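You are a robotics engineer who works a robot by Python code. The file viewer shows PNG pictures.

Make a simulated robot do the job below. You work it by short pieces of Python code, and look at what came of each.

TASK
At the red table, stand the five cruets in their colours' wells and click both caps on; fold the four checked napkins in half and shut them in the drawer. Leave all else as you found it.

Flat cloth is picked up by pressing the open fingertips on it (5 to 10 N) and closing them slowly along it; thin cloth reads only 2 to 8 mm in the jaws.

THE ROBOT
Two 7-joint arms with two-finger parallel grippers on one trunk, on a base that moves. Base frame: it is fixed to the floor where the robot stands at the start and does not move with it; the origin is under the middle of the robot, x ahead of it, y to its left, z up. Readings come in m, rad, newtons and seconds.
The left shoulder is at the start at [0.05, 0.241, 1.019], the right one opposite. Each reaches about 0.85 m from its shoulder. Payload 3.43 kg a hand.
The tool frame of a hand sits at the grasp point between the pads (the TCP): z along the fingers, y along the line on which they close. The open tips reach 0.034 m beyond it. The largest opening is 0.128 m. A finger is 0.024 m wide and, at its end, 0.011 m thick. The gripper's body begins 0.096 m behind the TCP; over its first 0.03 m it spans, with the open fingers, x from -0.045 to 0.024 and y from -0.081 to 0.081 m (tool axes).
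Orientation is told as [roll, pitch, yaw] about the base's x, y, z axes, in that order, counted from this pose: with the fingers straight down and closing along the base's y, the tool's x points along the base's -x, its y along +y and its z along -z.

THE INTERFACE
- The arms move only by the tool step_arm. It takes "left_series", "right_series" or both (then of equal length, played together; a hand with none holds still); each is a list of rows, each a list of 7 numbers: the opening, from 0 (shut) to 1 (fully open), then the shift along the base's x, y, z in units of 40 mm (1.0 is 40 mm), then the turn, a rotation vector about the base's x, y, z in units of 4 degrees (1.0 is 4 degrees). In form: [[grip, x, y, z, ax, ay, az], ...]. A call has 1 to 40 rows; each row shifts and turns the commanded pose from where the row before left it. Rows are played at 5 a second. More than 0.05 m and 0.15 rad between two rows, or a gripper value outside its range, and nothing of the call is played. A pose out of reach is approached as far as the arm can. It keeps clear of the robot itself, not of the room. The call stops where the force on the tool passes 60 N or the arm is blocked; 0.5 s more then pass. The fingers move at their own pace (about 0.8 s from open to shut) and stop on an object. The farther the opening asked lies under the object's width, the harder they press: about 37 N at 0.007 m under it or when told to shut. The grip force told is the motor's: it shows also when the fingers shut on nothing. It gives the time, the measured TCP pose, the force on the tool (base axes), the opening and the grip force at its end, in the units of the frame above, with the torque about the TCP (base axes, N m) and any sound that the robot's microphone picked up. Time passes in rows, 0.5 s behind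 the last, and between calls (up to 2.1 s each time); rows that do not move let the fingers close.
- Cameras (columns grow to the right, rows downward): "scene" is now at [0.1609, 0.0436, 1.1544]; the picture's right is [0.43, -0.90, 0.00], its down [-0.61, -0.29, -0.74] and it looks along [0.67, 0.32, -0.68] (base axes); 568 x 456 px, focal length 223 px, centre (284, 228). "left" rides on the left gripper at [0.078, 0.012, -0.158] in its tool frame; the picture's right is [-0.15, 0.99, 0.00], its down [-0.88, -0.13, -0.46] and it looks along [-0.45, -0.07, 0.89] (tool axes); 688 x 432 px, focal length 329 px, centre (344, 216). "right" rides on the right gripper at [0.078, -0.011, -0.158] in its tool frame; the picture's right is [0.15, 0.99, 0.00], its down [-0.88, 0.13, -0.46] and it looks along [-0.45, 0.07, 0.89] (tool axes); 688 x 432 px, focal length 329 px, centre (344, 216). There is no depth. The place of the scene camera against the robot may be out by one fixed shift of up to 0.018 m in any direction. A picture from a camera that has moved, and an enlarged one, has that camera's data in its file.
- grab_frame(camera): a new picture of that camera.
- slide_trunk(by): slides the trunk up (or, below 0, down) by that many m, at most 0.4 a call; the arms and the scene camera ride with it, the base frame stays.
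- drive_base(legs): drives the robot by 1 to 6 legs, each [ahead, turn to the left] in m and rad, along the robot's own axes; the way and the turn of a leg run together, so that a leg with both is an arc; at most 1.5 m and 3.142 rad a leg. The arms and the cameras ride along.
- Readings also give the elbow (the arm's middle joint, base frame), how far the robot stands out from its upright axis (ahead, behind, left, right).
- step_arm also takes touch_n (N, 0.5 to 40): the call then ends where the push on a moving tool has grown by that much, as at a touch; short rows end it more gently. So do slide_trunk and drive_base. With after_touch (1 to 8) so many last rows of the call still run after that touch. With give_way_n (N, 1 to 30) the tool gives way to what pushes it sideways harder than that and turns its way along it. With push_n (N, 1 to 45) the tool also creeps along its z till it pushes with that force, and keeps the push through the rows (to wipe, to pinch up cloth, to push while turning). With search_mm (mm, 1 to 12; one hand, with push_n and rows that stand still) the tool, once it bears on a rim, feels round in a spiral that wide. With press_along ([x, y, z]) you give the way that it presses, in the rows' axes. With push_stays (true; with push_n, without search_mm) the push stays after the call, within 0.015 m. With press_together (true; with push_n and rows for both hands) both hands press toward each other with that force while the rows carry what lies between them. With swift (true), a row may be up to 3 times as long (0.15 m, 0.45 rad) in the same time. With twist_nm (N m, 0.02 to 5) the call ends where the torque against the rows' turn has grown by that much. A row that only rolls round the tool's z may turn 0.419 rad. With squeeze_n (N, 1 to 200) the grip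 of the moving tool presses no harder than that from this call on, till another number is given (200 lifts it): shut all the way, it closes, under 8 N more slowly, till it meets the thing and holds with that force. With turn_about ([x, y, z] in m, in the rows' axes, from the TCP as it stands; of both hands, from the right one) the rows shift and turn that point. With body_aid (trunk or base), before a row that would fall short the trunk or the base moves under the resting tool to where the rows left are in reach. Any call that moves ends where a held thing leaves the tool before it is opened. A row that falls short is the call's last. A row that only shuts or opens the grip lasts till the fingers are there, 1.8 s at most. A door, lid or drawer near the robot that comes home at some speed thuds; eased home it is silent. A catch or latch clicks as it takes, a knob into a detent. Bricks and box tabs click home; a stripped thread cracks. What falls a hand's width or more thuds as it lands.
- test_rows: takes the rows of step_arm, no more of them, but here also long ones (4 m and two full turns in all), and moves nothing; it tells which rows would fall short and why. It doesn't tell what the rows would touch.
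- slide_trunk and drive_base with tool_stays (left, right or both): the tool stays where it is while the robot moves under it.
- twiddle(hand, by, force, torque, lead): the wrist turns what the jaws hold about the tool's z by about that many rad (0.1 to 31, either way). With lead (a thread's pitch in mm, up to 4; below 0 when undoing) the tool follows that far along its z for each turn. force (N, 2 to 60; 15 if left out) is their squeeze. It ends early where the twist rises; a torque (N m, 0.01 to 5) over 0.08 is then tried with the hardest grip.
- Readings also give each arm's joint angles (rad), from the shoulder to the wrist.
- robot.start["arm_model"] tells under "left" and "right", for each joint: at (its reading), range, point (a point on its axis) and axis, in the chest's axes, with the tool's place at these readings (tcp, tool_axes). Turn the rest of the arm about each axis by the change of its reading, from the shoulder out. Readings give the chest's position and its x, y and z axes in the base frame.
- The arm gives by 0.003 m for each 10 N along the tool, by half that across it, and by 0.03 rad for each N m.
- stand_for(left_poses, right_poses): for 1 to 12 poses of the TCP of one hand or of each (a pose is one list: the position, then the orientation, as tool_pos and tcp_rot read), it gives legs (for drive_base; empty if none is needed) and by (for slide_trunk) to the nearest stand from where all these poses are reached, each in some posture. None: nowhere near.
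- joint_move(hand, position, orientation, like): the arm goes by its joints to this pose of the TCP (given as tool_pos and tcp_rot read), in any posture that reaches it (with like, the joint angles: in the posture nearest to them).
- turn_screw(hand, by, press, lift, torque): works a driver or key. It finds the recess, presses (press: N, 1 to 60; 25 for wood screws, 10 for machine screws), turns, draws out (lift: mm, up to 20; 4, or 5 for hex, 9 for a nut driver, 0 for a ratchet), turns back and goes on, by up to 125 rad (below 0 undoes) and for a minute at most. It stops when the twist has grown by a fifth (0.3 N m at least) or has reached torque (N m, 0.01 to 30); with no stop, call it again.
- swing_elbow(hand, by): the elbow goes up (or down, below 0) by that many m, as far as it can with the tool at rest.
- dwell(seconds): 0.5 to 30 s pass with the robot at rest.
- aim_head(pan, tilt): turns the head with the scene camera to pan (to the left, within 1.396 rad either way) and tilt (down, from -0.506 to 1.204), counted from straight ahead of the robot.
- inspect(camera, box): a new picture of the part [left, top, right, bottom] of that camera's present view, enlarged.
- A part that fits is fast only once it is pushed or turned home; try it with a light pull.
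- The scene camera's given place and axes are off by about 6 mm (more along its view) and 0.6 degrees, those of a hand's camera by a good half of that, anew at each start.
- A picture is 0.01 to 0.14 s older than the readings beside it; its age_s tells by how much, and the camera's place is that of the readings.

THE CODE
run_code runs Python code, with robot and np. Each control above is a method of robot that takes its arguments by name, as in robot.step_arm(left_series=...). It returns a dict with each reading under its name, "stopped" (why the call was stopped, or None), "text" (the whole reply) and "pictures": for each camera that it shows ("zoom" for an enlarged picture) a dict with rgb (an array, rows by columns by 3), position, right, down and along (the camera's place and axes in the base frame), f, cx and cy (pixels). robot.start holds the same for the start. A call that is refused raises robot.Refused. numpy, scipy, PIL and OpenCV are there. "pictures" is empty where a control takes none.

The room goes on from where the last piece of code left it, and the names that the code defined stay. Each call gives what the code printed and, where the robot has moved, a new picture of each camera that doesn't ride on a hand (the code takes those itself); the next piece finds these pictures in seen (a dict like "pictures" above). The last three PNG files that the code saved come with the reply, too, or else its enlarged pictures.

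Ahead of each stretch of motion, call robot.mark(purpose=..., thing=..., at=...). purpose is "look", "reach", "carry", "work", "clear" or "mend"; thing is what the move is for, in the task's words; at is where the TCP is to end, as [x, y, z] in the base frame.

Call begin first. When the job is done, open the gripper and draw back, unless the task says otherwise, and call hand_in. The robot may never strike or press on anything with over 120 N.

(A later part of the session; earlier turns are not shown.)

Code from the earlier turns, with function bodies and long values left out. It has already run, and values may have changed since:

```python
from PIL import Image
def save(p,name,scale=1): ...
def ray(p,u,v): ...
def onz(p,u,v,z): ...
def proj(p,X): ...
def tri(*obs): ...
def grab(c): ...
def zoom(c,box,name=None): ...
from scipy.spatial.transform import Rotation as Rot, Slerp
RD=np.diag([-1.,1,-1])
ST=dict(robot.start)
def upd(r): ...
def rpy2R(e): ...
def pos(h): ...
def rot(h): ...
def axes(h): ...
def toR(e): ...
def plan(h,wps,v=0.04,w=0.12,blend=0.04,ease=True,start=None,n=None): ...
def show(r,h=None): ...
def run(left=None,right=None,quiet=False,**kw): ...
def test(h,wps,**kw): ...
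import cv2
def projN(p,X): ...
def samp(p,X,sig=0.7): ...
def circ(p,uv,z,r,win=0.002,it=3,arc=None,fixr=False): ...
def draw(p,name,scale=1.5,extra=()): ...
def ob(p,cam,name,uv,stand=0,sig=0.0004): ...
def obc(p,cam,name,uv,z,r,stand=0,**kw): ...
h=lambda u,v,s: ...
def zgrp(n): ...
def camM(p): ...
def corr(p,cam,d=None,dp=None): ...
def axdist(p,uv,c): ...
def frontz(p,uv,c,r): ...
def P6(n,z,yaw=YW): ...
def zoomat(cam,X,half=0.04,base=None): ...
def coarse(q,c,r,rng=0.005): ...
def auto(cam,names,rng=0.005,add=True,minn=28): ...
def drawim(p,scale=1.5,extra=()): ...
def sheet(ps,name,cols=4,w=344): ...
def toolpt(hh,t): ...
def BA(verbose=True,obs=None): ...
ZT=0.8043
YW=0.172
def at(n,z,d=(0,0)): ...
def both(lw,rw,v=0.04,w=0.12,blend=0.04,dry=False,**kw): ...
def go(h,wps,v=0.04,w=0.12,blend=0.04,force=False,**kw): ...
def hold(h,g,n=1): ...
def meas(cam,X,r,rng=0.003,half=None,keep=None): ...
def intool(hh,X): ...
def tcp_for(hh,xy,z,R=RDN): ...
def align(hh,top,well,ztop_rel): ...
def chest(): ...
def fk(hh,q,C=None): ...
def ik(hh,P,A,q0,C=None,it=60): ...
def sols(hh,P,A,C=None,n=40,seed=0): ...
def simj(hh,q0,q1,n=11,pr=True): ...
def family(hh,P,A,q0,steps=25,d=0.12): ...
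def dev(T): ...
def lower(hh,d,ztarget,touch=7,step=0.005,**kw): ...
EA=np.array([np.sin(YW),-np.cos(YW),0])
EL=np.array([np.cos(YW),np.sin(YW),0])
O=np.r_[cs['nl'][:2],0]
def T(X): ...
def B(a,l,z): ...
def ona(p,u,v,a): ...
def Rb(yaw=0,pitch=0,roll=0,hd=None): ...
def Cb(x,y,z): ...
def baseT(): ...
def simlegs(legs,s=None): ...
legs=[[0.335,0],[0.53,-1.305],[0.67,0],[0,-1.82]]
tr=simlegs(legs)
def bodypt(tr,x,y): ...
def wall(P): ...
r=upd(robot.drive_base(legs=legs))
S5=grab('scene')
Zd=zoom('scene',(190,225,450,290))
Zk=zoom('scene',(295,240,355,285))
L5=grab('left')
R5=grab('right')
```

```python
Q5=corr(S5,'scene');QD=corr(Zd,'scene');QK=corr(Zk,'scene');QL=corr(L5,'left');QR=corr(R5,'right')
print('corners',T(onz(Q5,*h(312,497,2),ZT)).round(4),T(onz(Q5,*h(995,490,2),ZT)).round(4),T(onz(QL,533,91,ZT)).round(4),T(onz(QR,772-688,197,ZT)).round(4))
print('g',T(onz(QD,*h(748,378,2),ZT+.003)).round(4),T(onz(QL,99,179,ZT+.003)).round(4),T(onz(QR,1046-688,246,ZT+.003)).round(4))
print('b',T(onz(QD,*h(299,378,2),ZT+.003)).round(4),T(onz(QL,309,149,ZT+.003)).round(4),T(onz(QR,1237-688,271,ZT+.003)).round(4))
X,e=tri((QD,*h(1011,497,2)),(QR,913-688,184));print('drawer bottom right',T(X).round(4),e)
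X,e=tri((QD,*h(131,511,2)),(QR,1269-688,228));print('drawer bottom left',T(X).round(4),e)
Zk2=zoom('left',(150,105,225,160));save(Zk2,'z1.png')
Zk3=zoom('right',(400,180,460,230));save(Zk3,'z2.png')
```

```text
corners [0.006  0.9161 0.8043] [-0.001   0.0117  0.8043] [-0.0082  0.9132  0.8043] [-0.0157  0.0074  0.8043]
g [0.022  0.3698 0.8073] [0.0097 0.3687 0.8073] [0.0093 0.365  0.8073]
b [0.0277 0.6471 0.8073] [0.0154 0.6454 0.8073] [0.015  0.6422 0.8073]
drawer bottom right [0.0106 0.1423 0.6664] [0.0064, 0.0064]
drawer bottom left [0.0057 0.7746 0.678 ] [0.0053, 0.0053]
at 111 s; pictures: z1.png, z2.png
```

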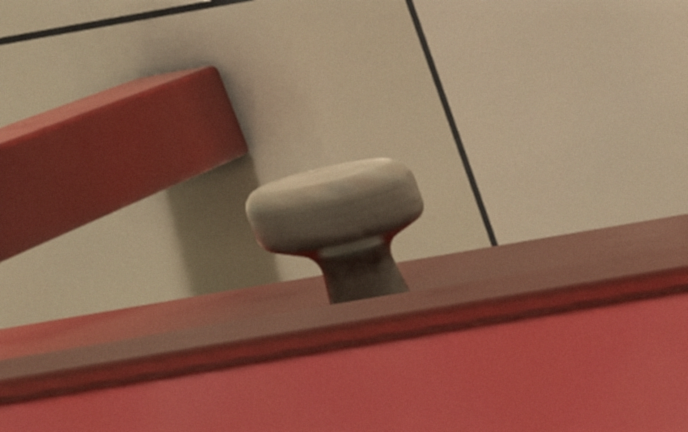

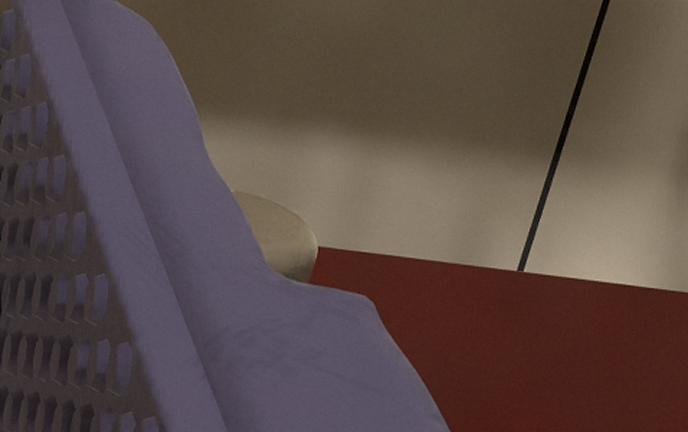

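```python
def mark(p,pts,scale=1,col=(0,255,0)):
    im=cv2.resize(np.asarray(p['rgb']).astype(np.uint8),None,fx=scale,fy=scale,interpolation=cv2.INTER_CUBIC)
    for X in pts:
        uv=proj(p,X)*scale;cv2.drawMarker(im,(int(round(uv[0]-.5)),int(round(uv[1]-.5))),col,cv2.MARKER_CROSS,9,1)
    return Image.fromarray(im)
def ortho(p,a0,a1,l0,l1,z,res=0.001):
    A=np.arange(a1,a0,-res)-res/2;L=np.arange(l1,l0,-res)-res/2
    X=O[None,None]+A[:,None,None]*EA+L[None,:,None]*EL+np.array([0,0,z])
    uv=projN(p,X.reshape(-1,3)).reshape(len(A),len(L),2).astype(np.float32)-0.5
    zz=(X-p['position'])@p['along'];uv[zz<0]=-10
    return cv2.remap(np.asarray(p['rgb']).astype(np.uint8),uv[...,0],uv[...,1],cv2.INTER_CUBIC)
Zn2=zoom('scene',(150,125,380,260));Zl=zoom('left',(60,70,560,330));Zr2=zoom('right',(300,200,688,360))
o1=ortho(corr(Zn2,'scene'),-0.03,0.3,0.33,0.93,ZT+0.003);o2=ortho(corr(Zl,'left'),-0.03,0.3,0.33,0.93,ZT+0.003);o3=ortho(corr(Zr2,'right'),-0.03,0.3,0.33,0.93,ZT+0.003)
f1=ortho(QD,-0.1,0.3,0.0,1.0,0,0.002);f2=ortho(QR,-0.1,0.3,0.0,1.0,0,0.002);f3=ortho(QL,-0.1,0.3,0.0,1.0,0,0.002)
sheet([Image.fromarray(x) for x in(o1,o2,o3,f1,f3,f2)],'z1.png',3,600)
def off(a,b,box):
    r0,r1,c0,c1=box;A=cv2.cvtColor(a,cv2.COLOR_RGB2GRAY).astype(np.float32);Bm=cv2.cvtColor(b,cv2.COLOR_RGB2GRAY).astype(np.float32)
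    m=17;res=cv2.matchTemplate(A[max(r0-m,0):r1+m,max(c0-m,0):c1+m],Bm[r0:r1,c0:c1],cv2.TM_CCOEFF_NORMED);i,j=np.unravel_index(res.argmax(),res.shape)
    return (-(i-min(m,r0)),-(j-min(m,c0)),round(float(res.max()),2))
print('scene-left',[off(o1,o2,b) for b in((240,305,20,90),(240,305,250,340),(240,305,510,580),(20,90,510,580),(20,80,18,90))])
print('right-left',[off(o3,o2,b) for b in((250,305,20,90),(250,305,250,340),(250,305,510,580))])
```

```text
scene-left [(np.int64(11), np.int64(2), 0.99), (np.int64(11), np.int64(2), 0.96), (np.int64(11), np.int64(2), 0.99), (np.int64(12), np.int64(2), 0.99), (np.int64(12), np.int64(1), 0.78)]
right-left [(np.int64(0), np.int64(-10), 0.61), (np.int64(-1), np.int64(-3), 0.91), (np.int64(-1), np.int64(-2), 0.96)]
at 111 s; pictures: z1.png
```

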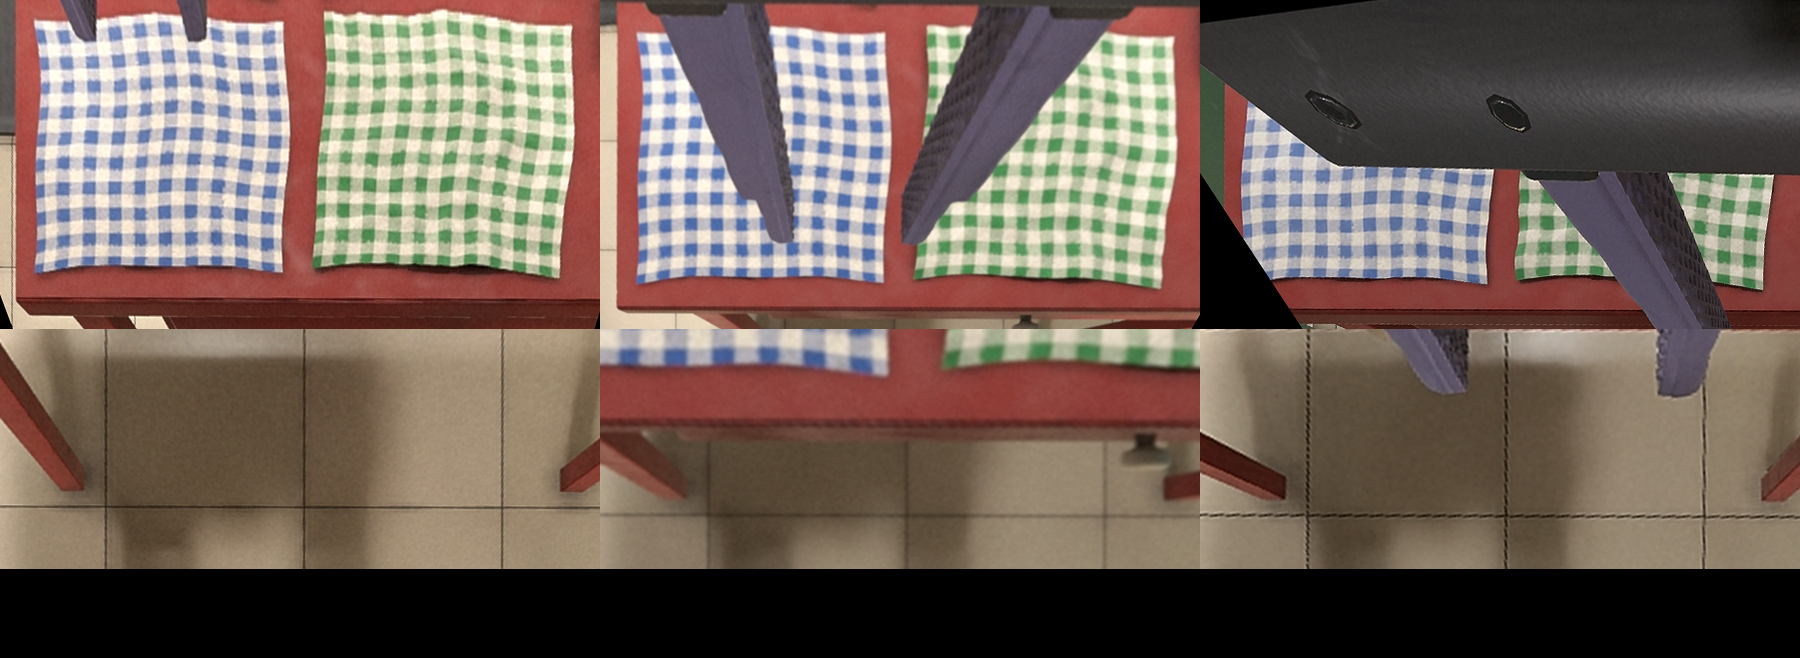

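```python
SH=-0.012*EA-0.003*EL
def sc(p):
    q=corr(p,'scene');q['position']=q['position']+SH;return q
O=O-0.007*EA+0.004*EL
Q5=sc(S5);QD=sc(Zd);QK=sc(Zk)
print('corners',T(onz(Q5,*h(312,497,2),ZT)).round(4),T(onz(Q5,*h(995,490,2),ZT)).round(4),T(onz(QL,533,91,ZT)).round(4))
X,e=tri((QD,*h(1011,497,2)),(QR,913-688,184));print('drawer bottom right',T(X).round(4),e)
X,e=tri((QD,*h(131,511,2)),(QR,1269-688,228));print('drawer bottom left',T(X).round(4),e)
X,e=tri((QK,*h(417,392,1.5)),(corr(Zk2,'left'),335,205));KN=T(X);print('knob',KN.round(4),e)
print('knob width',ona(QK,*h(342,392,1.5),KN[0]),ona(QK,*h(492,392,1.5),KN[0]))
o,d=ray(QK,*h(403,310,1.5));s=(KN[2]-o[2])/d[2];print('stem base',T(o+s*d))
print('front face',T(onz(QK,*h(417,412,1.5),KN[2])))
print('top underside',ona(QK,*h(417,202,1.5),0.0),ona(QK,*h(417,122,1.5),0.0))
print(baseT())
```

```text
corners [0.001  0.9091 0.8043] [-0.006   0.0047  0.8043] [-0.0012  0.9092  0.8043]
drawer bottom right [0.0104 0.1377 0.6689] [0.0006, 0.0006]
drawer bottom left [0.0091 0.7708 0.6738] [0.0001, 0.0001]
knob [-0.011   0.4548  0.7202] [0.0005, 0.0005]
knob width [-0.01095344  0.4699936   0.72138033] [-0.01095344  0.43912153  0.72036355]
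stem base [0.00917411 0.45467324 0.7202    ]
front face [-0.01523204  0.45506179  0.7202    ]
top underside [1.74208129e-17 4.60087136e-01 7.73346109e-01] [6.54108939e-18 4.63626665e-01 7.99856016e-01]
[-0.49887623  0.58322126 -0.01320367]
at 111 s; pictures: none, as the robot has not moved
```

```python
HT=YW-np.pi/2
def RT(yaw=0,pitch=0,roll=0): return Rb(yaw,pitch,roll,hd=HT)
def tip_to_tcp(Ptip,R,back=0.034): return np.array(Ptip)-(R.as_matrix()@RD)[:,2]*back
for pt in(0.25,0.35,0.5,0.7):
    R=RT(0,pt);zt=(R.as_matrix()@RD)[:,2];G=tip_to_tcp(B(*KN),R,0.018)
    wp=[(G-zt*0.07,R,0.5),(G,R,0.5)]
    n0=len(plan('right',wp,v=0.04,ease=False))
    rows=plan('right',wp,v=0.04,ease=False)+[[0.0]+list(-EA*0.02/0.04)+[0,0,0] for _ in range(14)]
    t=robot.test_rows(right_series=[[float(x) for x in q] for q in rows]);print(pt,n0,t['text'][:200])
# probe of the trunk's front with fingers pointing back at it
for z in(0.68,0.76):
  for y in(-0.05,-0.15):
    R=Rb(0,-0.9);P=Cb(0.30,y,z+0.02);wp=[(P,R,0.0)]
    rows=plan('right',wp,v=0.045,w=0.14,ease=False);n0=len(rows);c,M=chest()
    rows+=[[0.0]+list(-M[:,0]*0.015/0.04)+[0,0,0] for _ in range(18)]
    t=robot.test_rows(right_series=[[float(x) for x in q] for q in rows]);print(z,y,n0,t['text'][:220])
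```

```text
0.25 9 right hand would fall short: row 21, 22, 23 (row 21: the arm would meet the robot's body; short by 0.015 m and 0.0 rad; no clear posture reaches the last pose from here; it does with the base -0.1 m a
0.35 9 right hand would fall short: row 21, 22, 23 (row 21: the arm would meet the robot's body; short by 0.017 m and 0.0 rad; no clear posture reaches the last pose from here; it does with the base -0.1 m a
0.5 9 right hand would fall short: row 19, 20, 21, 22, 23 (row 19: the arm would meet the robot's body; short by 0.004 m and 0.0 rad; no clear posture reaches the last pose from here; it does with the base 
0.7 9 right hand would fall short: row 17, 18, 19, 20, 21, 22, 23 (row 17: the arm would meet the robot's body; short by 0.005 m and 0.0 rad; no clear posture reaches the last pose from here; it does with t
0.68 -0.05 9 right hand would fall short: row 20, 21, 22, 23, 24, 25, 26, 27 (row 20: the arm would meet the robot's body; short by 0.005 m and 0.0 rad; no clear posture reaches the last pose from here; it does with the base -0.2 m a
0.68 -0.15 8 right hand would fall short: row 19, 20, 21, 22, 23, 24, 25, 26 (row 19: the arm would meet the robot's body; short by 0.005 m and 0.0 rad; no clear posture reaches the last pose from here; it does with the base -0.2 m a
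0.76 -0.05 8 right hand would fall short: row 19, 20, 21, 22, 23, 24, 25, 26 (row 19: the arm would meet the robot's body; short by 0.006 m and 0.0 rad; no clear posture reaches the last pose from here; it does with the base -0.2 m a
0.76 -0.15 7 right hand would fall short: row 18, 19, 20, 21, 22, 23, 24, 25 (row 18: the arm would meet the robot's body; short by 0.005 m and 0.0 rad; no clear posture reaches the last pose from here; it does with the base -0.2 m a
at 111 s; pictures: scene
```

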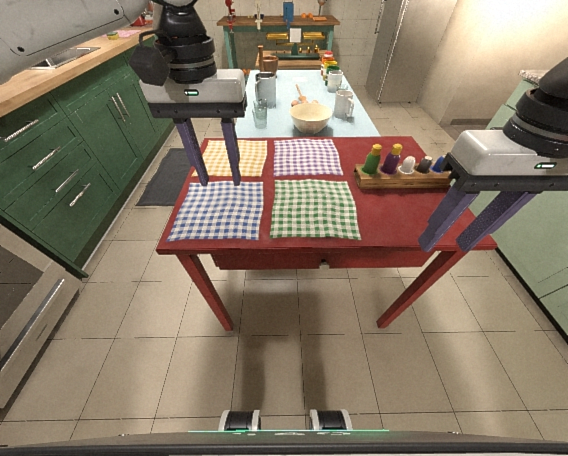

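```python
RK=RT(0,0.35);zt=(RK.as_matrix()@RD)[:,2];G=tip_to_tcp(B(KN[0]-0.003,KN[1],KN[2]),RK,0.034-0.016);G=B(KN[0]-0.003,KN[1],KN[2])-zt*(0.034-0.016)
robot.mark(purpose='reach',thing='drawer knob',at=list(G))
g=0.062/0.128
r=go('right',[(G-zt*0.12,RK,g),(G-zt*0.035,RK,g)],v=0.04,blend=0.04)
p=zoomat('right',B(*KN),half=0.04);q=corr(p,'right')
sheet([mark(q,[B(*KN),B(KN[0],KN[1]+.0155,KN[2]),B(KN[0],KN[1]-.0155,KN[2]),B(0.009,KN[1],KN[2]),B(0,KN[1]+0.01,ZT),B(0,KN[1]-0.01,ZT)]),grab('right')],'z1.png',2,688)
```

```text
right pos [0.8095, 0.517, 0.7694] rot [0.0, -0.351, -1.398] F [0.0, 0.3, 3.0] M [0.13, -0.13, -0.01] open 0.0619 gf 0.0
  > right joints allow a turn about the tool's z of: [5.411, -1.745]
at 114 s; pictures: scene, z1.png
```

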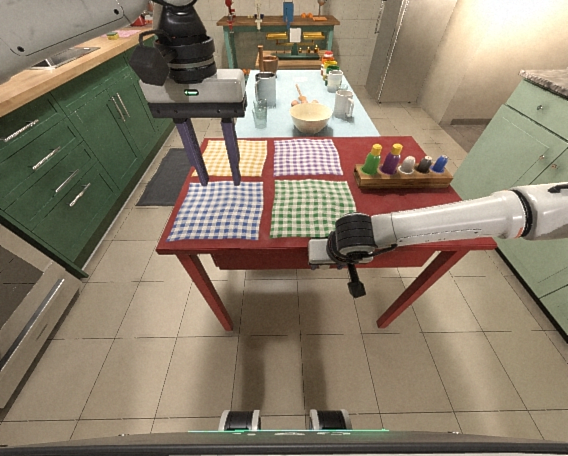

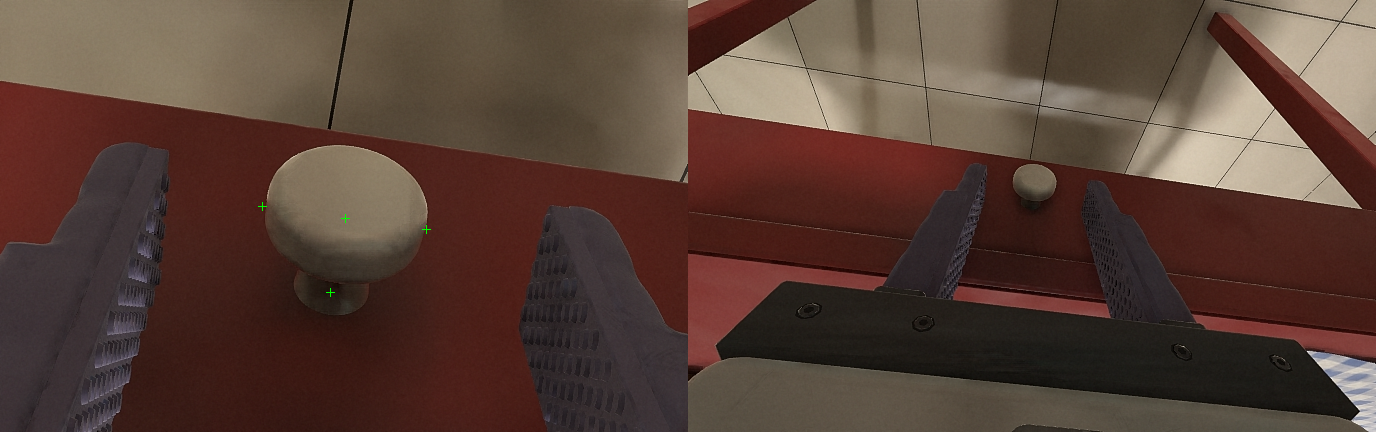

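```python
r=go('right',[(G,RK,g)],v=0.018)
r=run(right=hold('right',0.0),squeeze_n=200)
if 0.026<ST['right_opening']<0.034:
    robot.mark(purpose='work',thing='pull the drawer open',at=list(G-EA*0.21))
    steps=[0.004,0.008,0.014]+[0.02]*8+[0.014,0.007,0.003];print(sum(steps))
    rows=[[0.0]+[float(x) for x in -EA*s/0.04]+[0,0,0] for s in steps]
    r=run(right=rows);print(T(pos('right')).round(4))
save(grab('scene'),'scene.png',2)
```

```text
right pos [0.8109, 0.5056, 0.738] rot [0.0, -0.353, -1.398] F [-0.5, 1.6, 1.7] M [-0.08, -0.19, 0.09] open 0.0619 gf 0.1
  > right joints allow a turn about the tool's z of: [5.411, -1.745]
right pos [0.8115, 0.5055, 0.7379] rot [0.002, -0.353, -1.396] F [1.7, 1.7, 1.6] M [-0.1, -0.29, 0.05] open 0.0294 gf 37.1
  > right joints allow a turn about the tool's z of: [5.411, -1.745]
0.21
right pos [0.7769, 0.7062, 0.7381] rot [0.004, -0.372, -1.398] F [4.7, -8.8, 3.4] M [0.13, 0.01, -0.14] open 0.0294 gf 36.5
  > right joints allow a turn about the tool's z of: [4.538, -2.443]
[-0.224   0.4554  0.7381]
at 120 s; pictures: scene, scene.png
```

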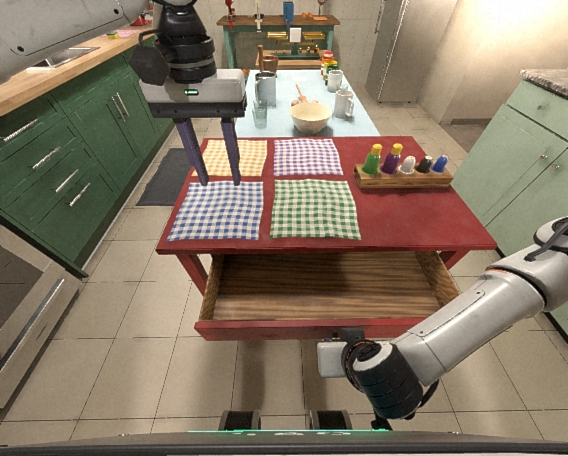

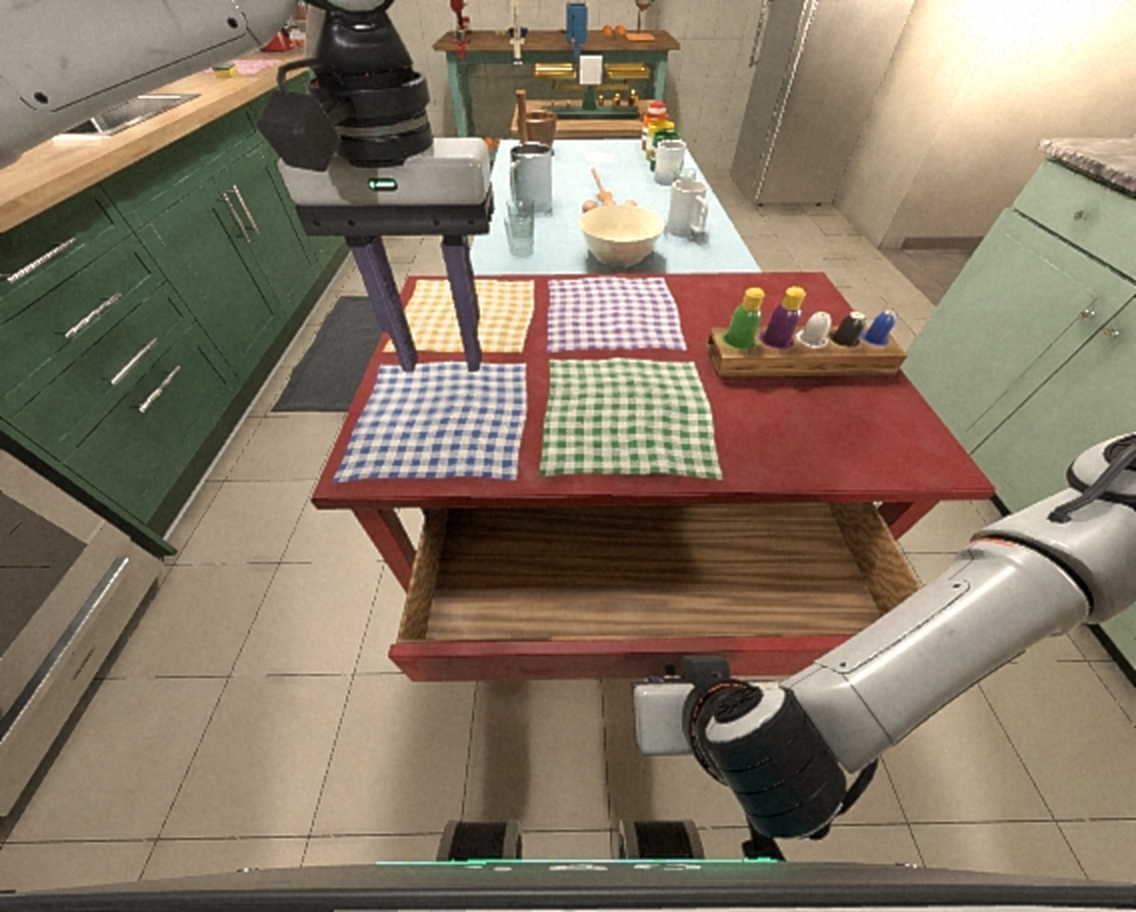

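```python
Zi=zoom('scene',(185,235,475,345));QI=sc(Zi);save(Zi,'z1.png',2)
L6=grab('left');save(L6,'z2.png',1.5)
Zn3=zoom('scene',(150,125,380,260));QN3=sc(Zn3)
def grid(im,a0,a1,l0,l1,res,step=0.05):
    im=im.copy()
    for a in np.arange(np.ceil(a0/step)*step,a1,step):
        y=int((a1-a)/res);cv2.line(im,(0,y),(8,y),(255,255,255),1);cv2.putText(im,'%.2f'%a,(10,y+4),0,0.4,(255,255,255),1)
    for l in np.arange(np.ceil(l0/step)*step,l1,step):
        x=int((l1-l)/res);cv2.line(im,(x,im.shape[0]-8),(x,im.shape[0]),(255,255,255),1);cv2.putText(im,'%.2f'%l,(x-14,im.shape[0]-12),0,0.4,(255,255,255),1)
    return im
Image.fromarray(grid(ortho(QN3,-0.04,0.62,0.28,0.96,ZT+0.003,0.00075),-0.04,0.62,0.28,0.96,0.00075)).save('z3.png')
```

```text
at 120 s; pictures: z1.png, z2.png, z3.png
```

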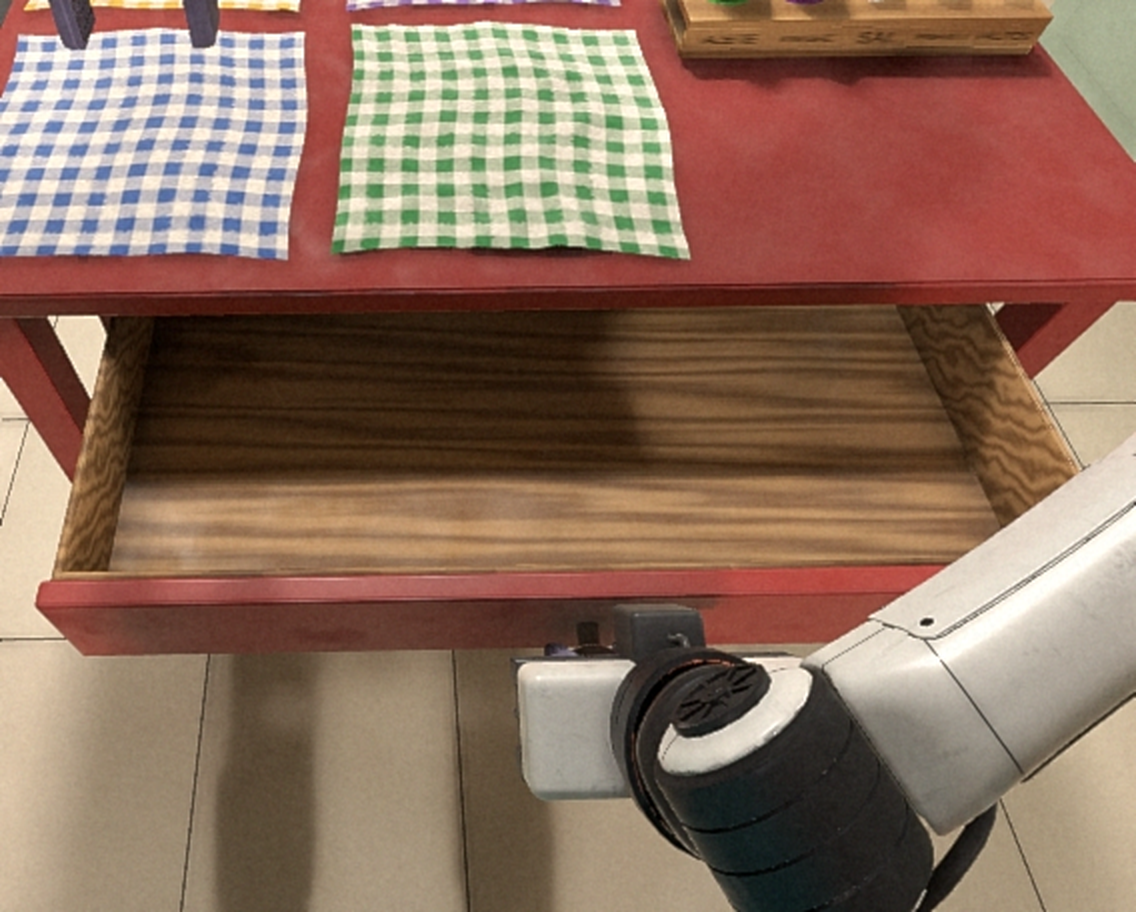

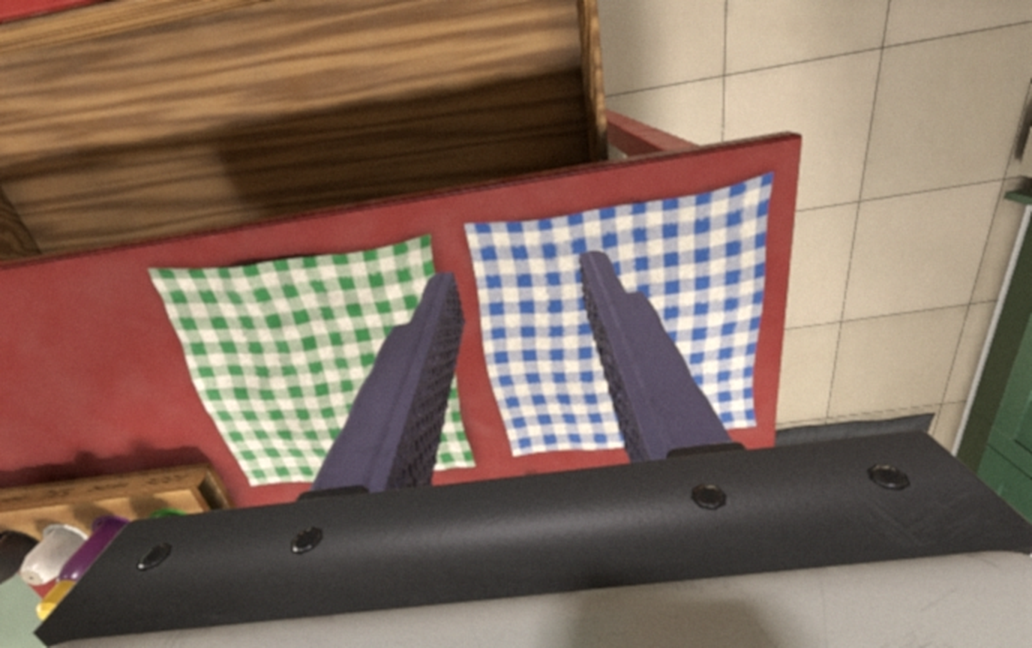

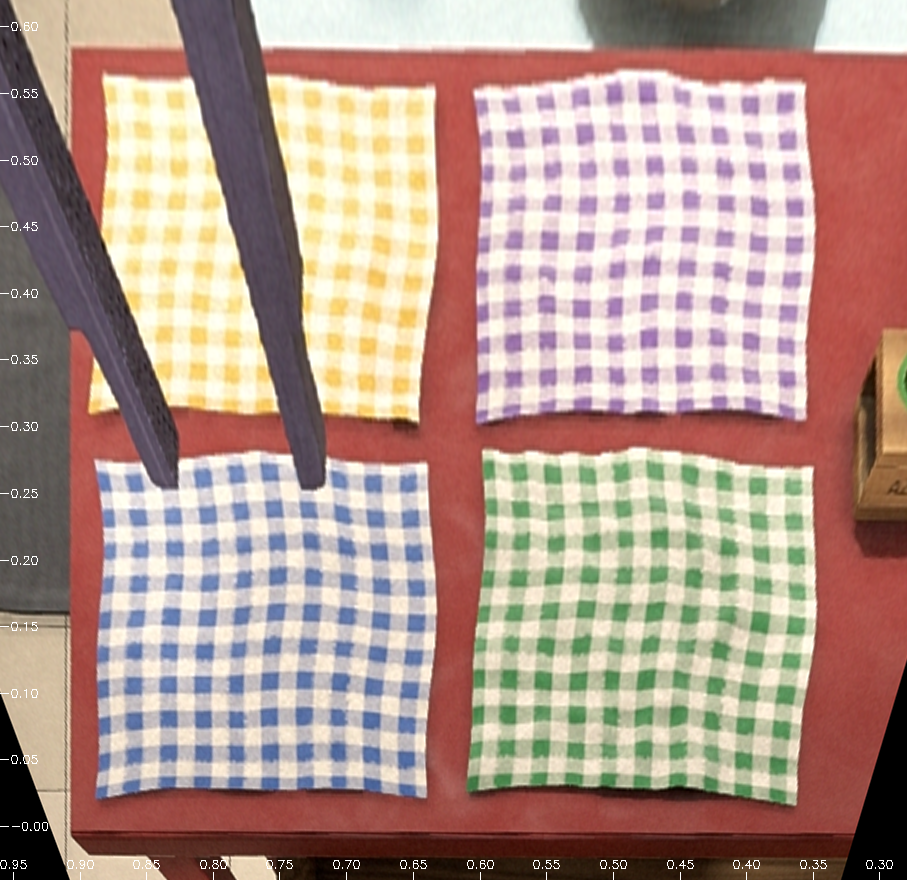

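```python
def onl(p,u,v,l):
    o,d=ray(p,u,v);s=(l-T(o)[1])/(d@EL);return T(o+s*d)
QL6=corr(L6,'left')
print('front top outer',ona(QI,*h(300,598,2),-0.195),'bottom',ona(QI,*h(300,651,2),-0.195))
zt_=ona(QI,*h(300,598,2),-0.195)[2]
print('front top inner',T(onz(QI,*h(300,577,2),zt_)),T(onz(QI,*h(300,571,2),zt_-0.008)))
for z in(0.755,0.765): print('wall tops',z,T(onz(QI,*h(85,480,2),z)),T(onz(QI,*h(1030,390,2),z)),T(onz(QL6,*h(598,80,1.5),z)))
for z in(0.675,0.685,0.695): print('floor',z,T(onz(QI,*h(128,470,2),z)).round(3),T(onz(QL6,*h(582,80,1.5),z)).round(3),T(onz(QI,*h(950,420,2),z)).round(3),T(onz(QL6,*h(20,220,1.5),z)).round(3),T(onz(QL6,*h(60,35,1.5),z)).round(3))
def Cat(a,l,th,z=1.149):
    c=B(a,l,z);return c,Rot.from_euler('z',HT+th).as_matrix()
def reach(hh,P,R,C,q0):
    q,ok,pts=ik(hh,P,R.as_matrix()@RD,q0,C);return ('ok' if ok else 'NO')+' j4=%.2f j2=%.2f j7=%.1f'%(q[3],q[1],q[6])
qL=[1.7,0.4,-1.6,1.3,1.7,-1.6,2.4];qR=[1.7,0.4,-1.7,1.3,-1.4,1.5,-0.7]
RN=RT(-np.pi/2)
for base in[(-0.40,0.583,0),(-0.38,0.583,0),(-0.40,0.583,0.2),(-0.40,0.583,-0.25)]:
    C=Cat(*base);print(base)
    for nm,a,l0,l1,z in(('green',0.148,0.365,0.588,0.84),('blue',0.148,0.65,0.87,0.84),('blue up',0.12,0.65,0.87,0.97),('Rstack',-0.14,0.23,0.45,0.73),('Lstack',-0.14,0.50,0.72,0.73)):
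        print('  ',nm,'L',reach('left',B(a,l1,z),RN,C,qL),'R',reach('right',B(a,l0,z),RN,C,qR))
```

```text
front top outer [-0.195       0.62268087  0.78576731] bottom [-0.195       0.63106882  0.68049533]
front top inner [-0.18386161  0.62321122  0.78576731] [-0.17792967  0.62413111  0.77776731]
wall tops 0.755 [-0.11142566  0.76509115  0.755     ] [-0.05988876  0.13716348  0.755     ] [-0.06326464  0.76740658  0.755     ]
wall tops 0.765 [-0.11589718  0.76151043  0.765     ] [-0.06533472  0.14545522  0.765     ] [-0.06358751  0.76600205  0.765     ]
floor 0.675 [-0.069  0.764  0.675] [-0.063  0.763  0.675] [-0.041  0.144  0.675] [-0.027  0.141  0.675] [-0.181  0.286  0.675]
floor 0.685 [-0.073  0.761  0.685] [-0.063  0.762  0.685] [-0.046  0.151  0.685] [-0.028  0.152  0.685] [-0.179  0.294  0.685]
floor 0.695 [-0.078  0.758  0.695] [-0.064  0.761  0.695] [-0.051  0.158  0.695] [-0.029  0.162  0.695] [-0.177  0.302  0.695]
(-0.4, 0.583, 0)
   green L ok j4=0.99 j2=0.05 j7=-0.6 R ok j4=1.34 j2=0.60 j7=-0.8
   blue L ok j4=1.33 j2=0.74 j7=-1.0 R ok j4=0.66 j2=-0.23 j7=-0.7
   blue up L ok j4=1.49 j2=0.83 j7=-0.9 R ok j4=0.92 j2=-0.13 j7=-0.5
   Rstack L ok j4=1.54 j2=-0.26 j7=0.3 R ok j4=2.25 j2=1.46 j7=-0.6
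   Lstack L ok j4=2.26 j2=0.65 j7=0.2 R ok j4=2.17 j2=0.42 j7=0.3
(-0.38, 0.583, 0)
   green L ok j4=1.12 j2=0.09 j7=-0.5 R ok j4=1.45 j2=0.65 j7=-0.8
   blue L ok j4=1.44 j2=0.80 j7=-0.9 R ok j4=0.84 j2=-0.16 j7=-0.6
   blue up L ok j4=1.59 j2=0.88 j7=-0.9 R ok j4=1.05 j2=-0.08 j7=-0.4
   Rstack L ok j4=1.58 j2=-0.28 j7=0.4 R ok j4=2.30 j2=1.51 j7=-0.6
   Lstack L ok j4=2.31 j2=0.64 j7=0.3 R ok j4=2.22 j2=0.41 j7=0.4
(-0.4, 0.583, 0.2)
   green L NO j4=0.04 j2=-0.39 j7=3.0 R ok j4=1.58 j2=0.94 j7=-0.7
   blue L NO j4=1.84 j2=-0.39 j7=3.0 R ok j4=1.09 j2=0.15 j7=-0.4
   blue up L NO j4=1.46 j2=-0.32 j7=3.0 R ok j4=1.25 j2=0.21 j7=-0.3
   Rstack L NO j4=1.39 j2=-0.39 j7=0.1 R ok j4=2.34 j2=1.79 j7=-0.6
   Lstack L NO j4=2.06 j2=-0.39 j7=3.0 R ok j4=2.31 j2=0.61 j7=0.5
(-0.4, 0.583, -0.25)
   green L ok j4=1.38 j2=0.47 j7=-0.4 R ok j4=0.92 j2=0.15 j7=-1.1
   blue L ok j4=1.61 j2=1.18 j7=-0.9 R NO j4=0.23 j2=-0.39 j7=-0.9
   blue up L ok j4=1.75 j2=1.26 j7=-0.8 R NO j4=0.41 j2=-0.39 j7=-0.8
   Rstack L ok j4=1.73 j2=-0.03 j7=0.5 R ok j4=2.08 j2=1.08 j7=-0.7
   Lstack L ok j4=2.42 j2=0.91 j7=0.4 R ok j4=1.99 j2=0.19 j7=0.1
at 120 s; pictures: none, as the robot has not moved
```

```python
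robot.mark(purpose='clear',thing='drawer knob',at=list(pos('right')-zt*0.07))
gp=0.052/0.128
r=run(right=hold('right',gp),quiet=True)
pr=pos('right');DRV=0.105
robot.mark(purpose='reach',thing='green napkin, both ends of its middle line',at=list(B(0.143,0.368,0.842)))
r=both([(B(0.150-DRV,0.585,0.92),RN,gp)],[(pr-zt*0.05+[0,0,0.05],RK,gp),(B(-0.13,0.40,0.90),RT(-0.5,0.2),gp),(B(0.143-DRV,0.368,0.92),RN,gp)],v=0.04,w=0.13,blend=0.04)
if r:
    r=upd(robot.drive_base(legs=[[DRV,0.013]]));show(r);print(baseT(),T(pos('left')).round(4),T(pos('right')).round(4))
    L7=grab('left');R7=grab('right');sheet([L7,R7],'z1.png',2,688)
    box=(-0.03,0.32,0.31,0.66)
    sheet([Image.fromarray(grid(ortho(corr(p,c),*box,ZT+0.003,0.0005),*box,0.0005)) for p,c in((L7,'left'),(R7,'right'))],'z2.png',2,700)
```

```text
right hand would fall short: row 1, 2, 3, 4 (row 1: the arm would meet the robot's body; short by 0.01 m and 0.0 rad; another posture of the arm reaches the last pose; with body_aid the robot looks for a place from which the rows are in reach)
at 121 s; pictures: scene
```

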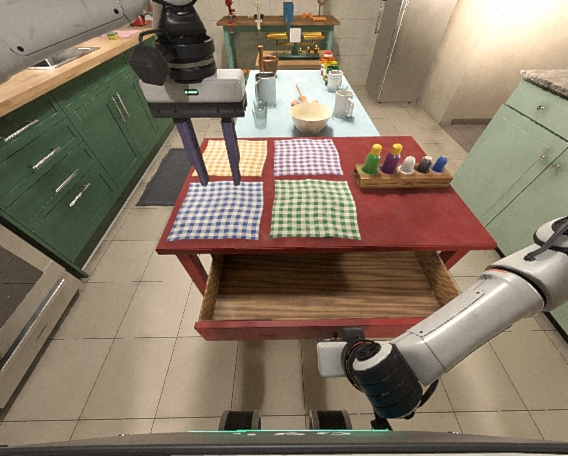

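```python
pr=pos('right');print(T(pr))
r=both([(B(0.150-DRV,0.585,0.92),RN,gp)],[(pr+[0,0,0.035],RT(0,0.2),gp),(pr+[0,0,0.11],RT(0,0.0),gp),(B(-0.12,0.40,0.90),RT(-0.5,0),gp),(B(0.143-DRV,0.368,0.92),RN,gp)],v=0.04,w=0.13,blend=0.02)
if r:
    r=upd(robot.drive_base(legs=[[DRV,0.013]]));show(r);print(baseT(),T(pos('left')).round(4),T(pos('right')).round(4))
    L7=grab('left');R7=grab('right');sheet([L7,R7],'z1.png',2,688)
    box=(-0.03,0.32,0.31,0.66)
    sheet([Image.fromarray(grid(ortho(corr(p,c),*box,ZT+0.003,0.0005),*box,0.0005)) for p,c in((L7,'left'),(R7,'right'))],'z2.png',2,700)
```

```text
[-0.22399917  0.45538894  0.738     ]
right hand would fall short: row 1, 2, 3, 4 (row 1: the arm would meet the robot's body; short by 0.004 m and 0.017 rad; another posture of the arm reaches the last pose; with body_aid the robot looks for a place from which the rows are in reach)
at 121 s; pictures: scene
```

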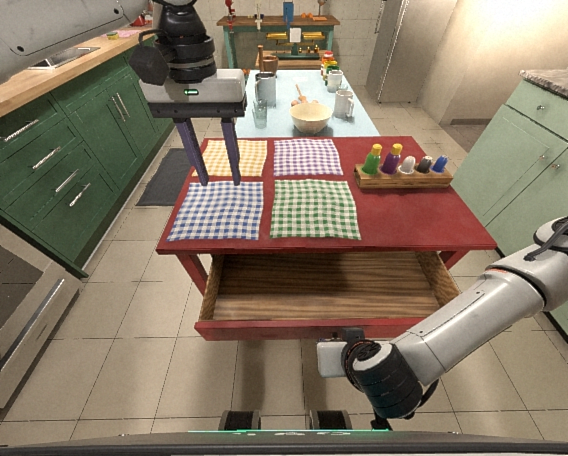

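```python
print(ST['right_opening'],ST['right_contact_force'],ST['right_tcp_rot'])
for p1,p2,y2 in[(0.1,-0.1,0),(0.05,-0.2,0),(0.0,-0.25,-0.2),(0.1,-0.1,-0.3),(0.0,-0.1,-0.5)]:
    wp=[(pr+[0,0,0.02],RT(0,p1),gp),(pr+[0,0,0.10],RT(y2,p2),gp),(B(-0.11,0.40,0.885),RT(-0.7,0),gp),(B(0.143-DRV,0.368,0.92),RN,gp)]
    print(p1,p2,y2,robot.test_rows(right_series=plan('right',wp,0.04,0.13,0.015))['text'][:150])
```

```text
0.0524 [0.0, -0.1, 3.4] [0.004, -0.372, -1.398]
0.1 -0.1 0 right hand would fall short: row 2 (row 2: the arm would meet the robot's body; short by 0.005 m and 0.07 rad; another posture of the arm reaches the 
0.05 -0.2 0 every row is in reach
0.0 -0.25 -0.2 every row is in reach
0.1 -0.1 -0.3 right hand would fall short: row 2 (row 2: the arm would meet the robot's body; short by 0.005 m and 0.07 rad; another posture of the arm reaches the 
0.0 -0.1 -0.5 every row is in reach
at 121 s; pictures: scene
```

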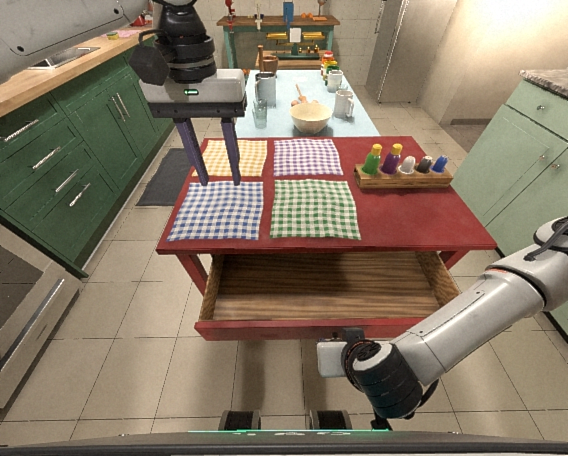

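```python
r=both([(B(0.150-DRV,0.585,0.92),RN,gp)],[(pr+[0,0,0.02],RT(0,0.05),gp),(pr+[0,0,0.10],RT(0,-0.2),gp),(B(-0.11,0.40,0.885),RT(-0.7,0),gp),(B(0.143-DRV,0.368,0.92),RN,gp)],v=0.04,w=0.13,blend=0.015)
if r:
    r=upd(robot.drive_base(legs=[[DRV,0.013]]));show(r);print(baseT(),T(pos('left')).round(4),T(pos('right')).round(4))
    L7=grab('left');R7=grab('right');sheet([L7,R7],'z1.png',2,688)
    box=(-0.03,0.32,0.31,0.66)
    sheet([Image.fromarray(grid(ortho(corr(p,c),*box,ZT+0.003,0.0005),*box,0.0005)) for p,c in((L7,'left'),(R7,'right'))],'z2.png',2,700)
```

```text
left pos [0.9504, 0.4646, 0.9185] rot [0.0, 0.0, -2.972] F [-0.7, -0.3, 2.7] M [0.03, -0.02, 0.13] open 0.0529 gf 0.0
right pos [0.734, 0.4393, 0.9202] rot [-0.009, 0.019, -2.972] F [-0.8, -0.7, -1.0] M [0.21, -0.2, -0.05] open 0.0524 gf 0.0
  > left joints allow a turn about the tool's z of: [2.269, -3.491]
  > right joints allow a turn about the tool's z of: [3.84, -2.094]
left pos [0.9732, 0.3613, 0.9187] rot [0.0, 0.0, -2.96] F [-1.2, -0.5, 0.2] M [0.03, -0.08, 0.04] open 0.0529 gf 0.0
right pos [0.7573, 0.3343, 0.9194] rot [-0.007, 0.019, -2.96] F [-0.3, 0.1, 0.4] M [0.06, -0.28, -0.09] open 0.0524 gf 0.1
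[-0.39440876  0.57928322 -0.00320367] [0.1494 0.5898 0.9187] [0.1391 0.3724 0.9194]
at 126 s; pictures: scene, z1.png, z2.png
```

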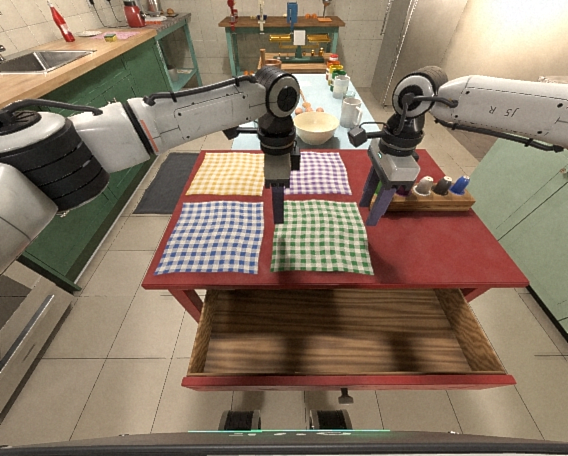

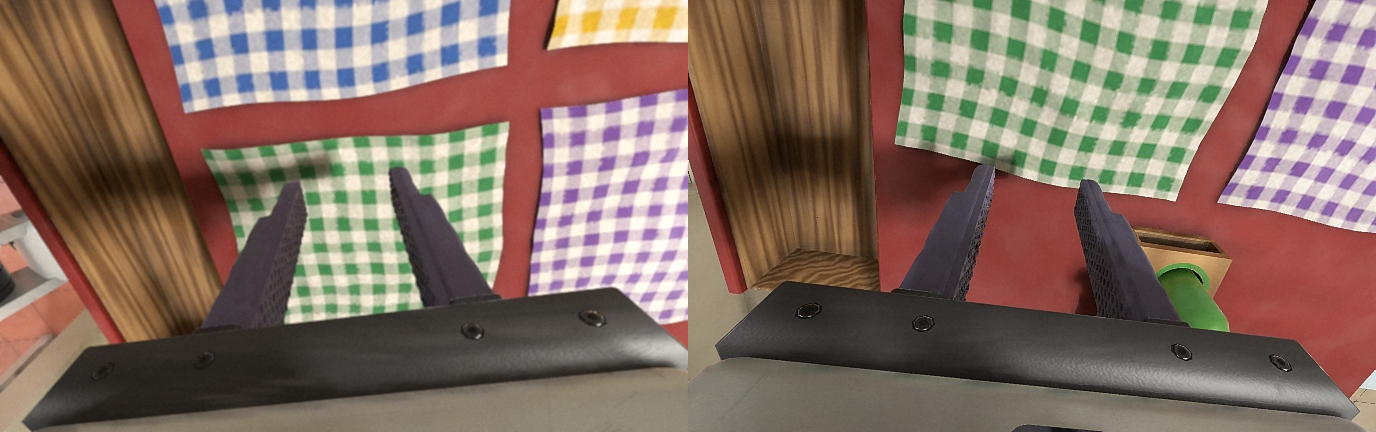

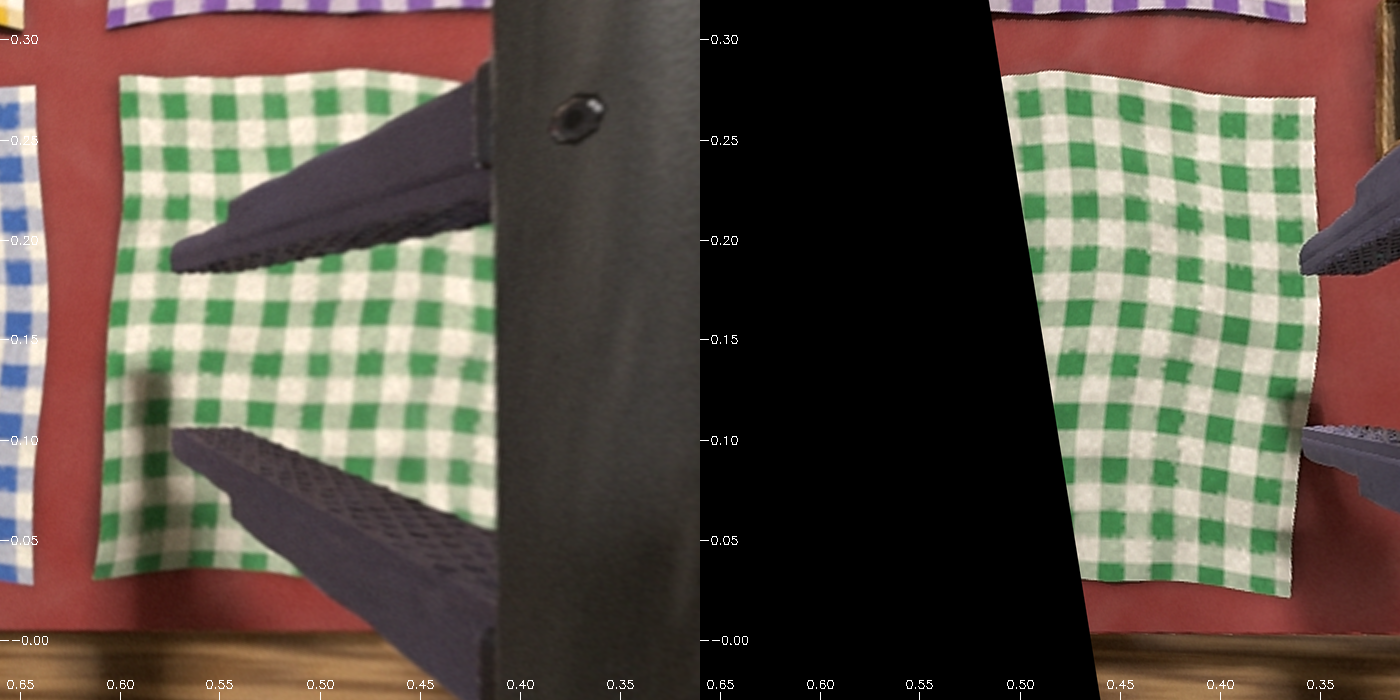

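```python
PL=B(0.156,0.587,0.846);PR=B(0.147,0.371,0.846)
O=O+0.004*EA
r=both([(PL+[0,0,0.02],RN,gp),(PL,RN,gp)],[(PR+[0,0,0.02],RN,gp),(PR,RN,gp)],v=0.03)
robot.mark(purpose='work',thing='pinch up the green napkin along its middle line',at=list(PL-[0,0,0.007]))
def pinch_rows(w0,pre=4):
    ws=[w0]*pre+list(np.linspace(w0,0.014,7)[1:])+[0,0]
    return [[float(w/0.128),0,0,0,0,0,0] for w in ws]
r=run(pinch_rows(0.052),pinch_rows(0.052),push_n=7)
L8=grab('left');R8=grab('right');sheet([L8,R8],'z1.png',2,688)
save(zoom('scene',(240,170,420,300)),'z2.png',1.8)
```

```text
left pos [0.972, 0.3545, 0.8457] rot [0.0, 0.0, -2.967] F [-1.4, 0.6, 1.1] M [-0.18, -0.31, 0.14] open 0.0529 gf 0.0
right pos [0.7571, 0.326, 0.8465] rot [0.0, 0.002, -2.967] F [-0.7, 0.2, 0.3] M [0.15, -0.37, -0.01] open 0.0524 gf 0.1
  > left joints allow a turn about the tool's z of: [2.269, -3.665]
  > right joints allow a turn about the tool's z of: [3.84, -2.094]
left pos [0.9711, 0.3549, 0.8355] rot [0.005, -0.004, -2.971] F [0.5, 3.9, 7.6] M [-0.28, 0.13, 0.01] open 0.0 gf 29.1
right pos [0.7586, 0.3268, 0.8348] rot [0.004, 0.0, -2.967] F [0.5, 0.7, 6.7] M [0.03, -0.22, 0.03] open 0.0019 gf 36.8
  > left joints allow a turn about the tool's z of: [2.269, -3.665]
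  > right joints allow a turn about the tool's z of: [3.84, -2.094]
at 131 s; pictures: scene, z1.png, z2.png
```

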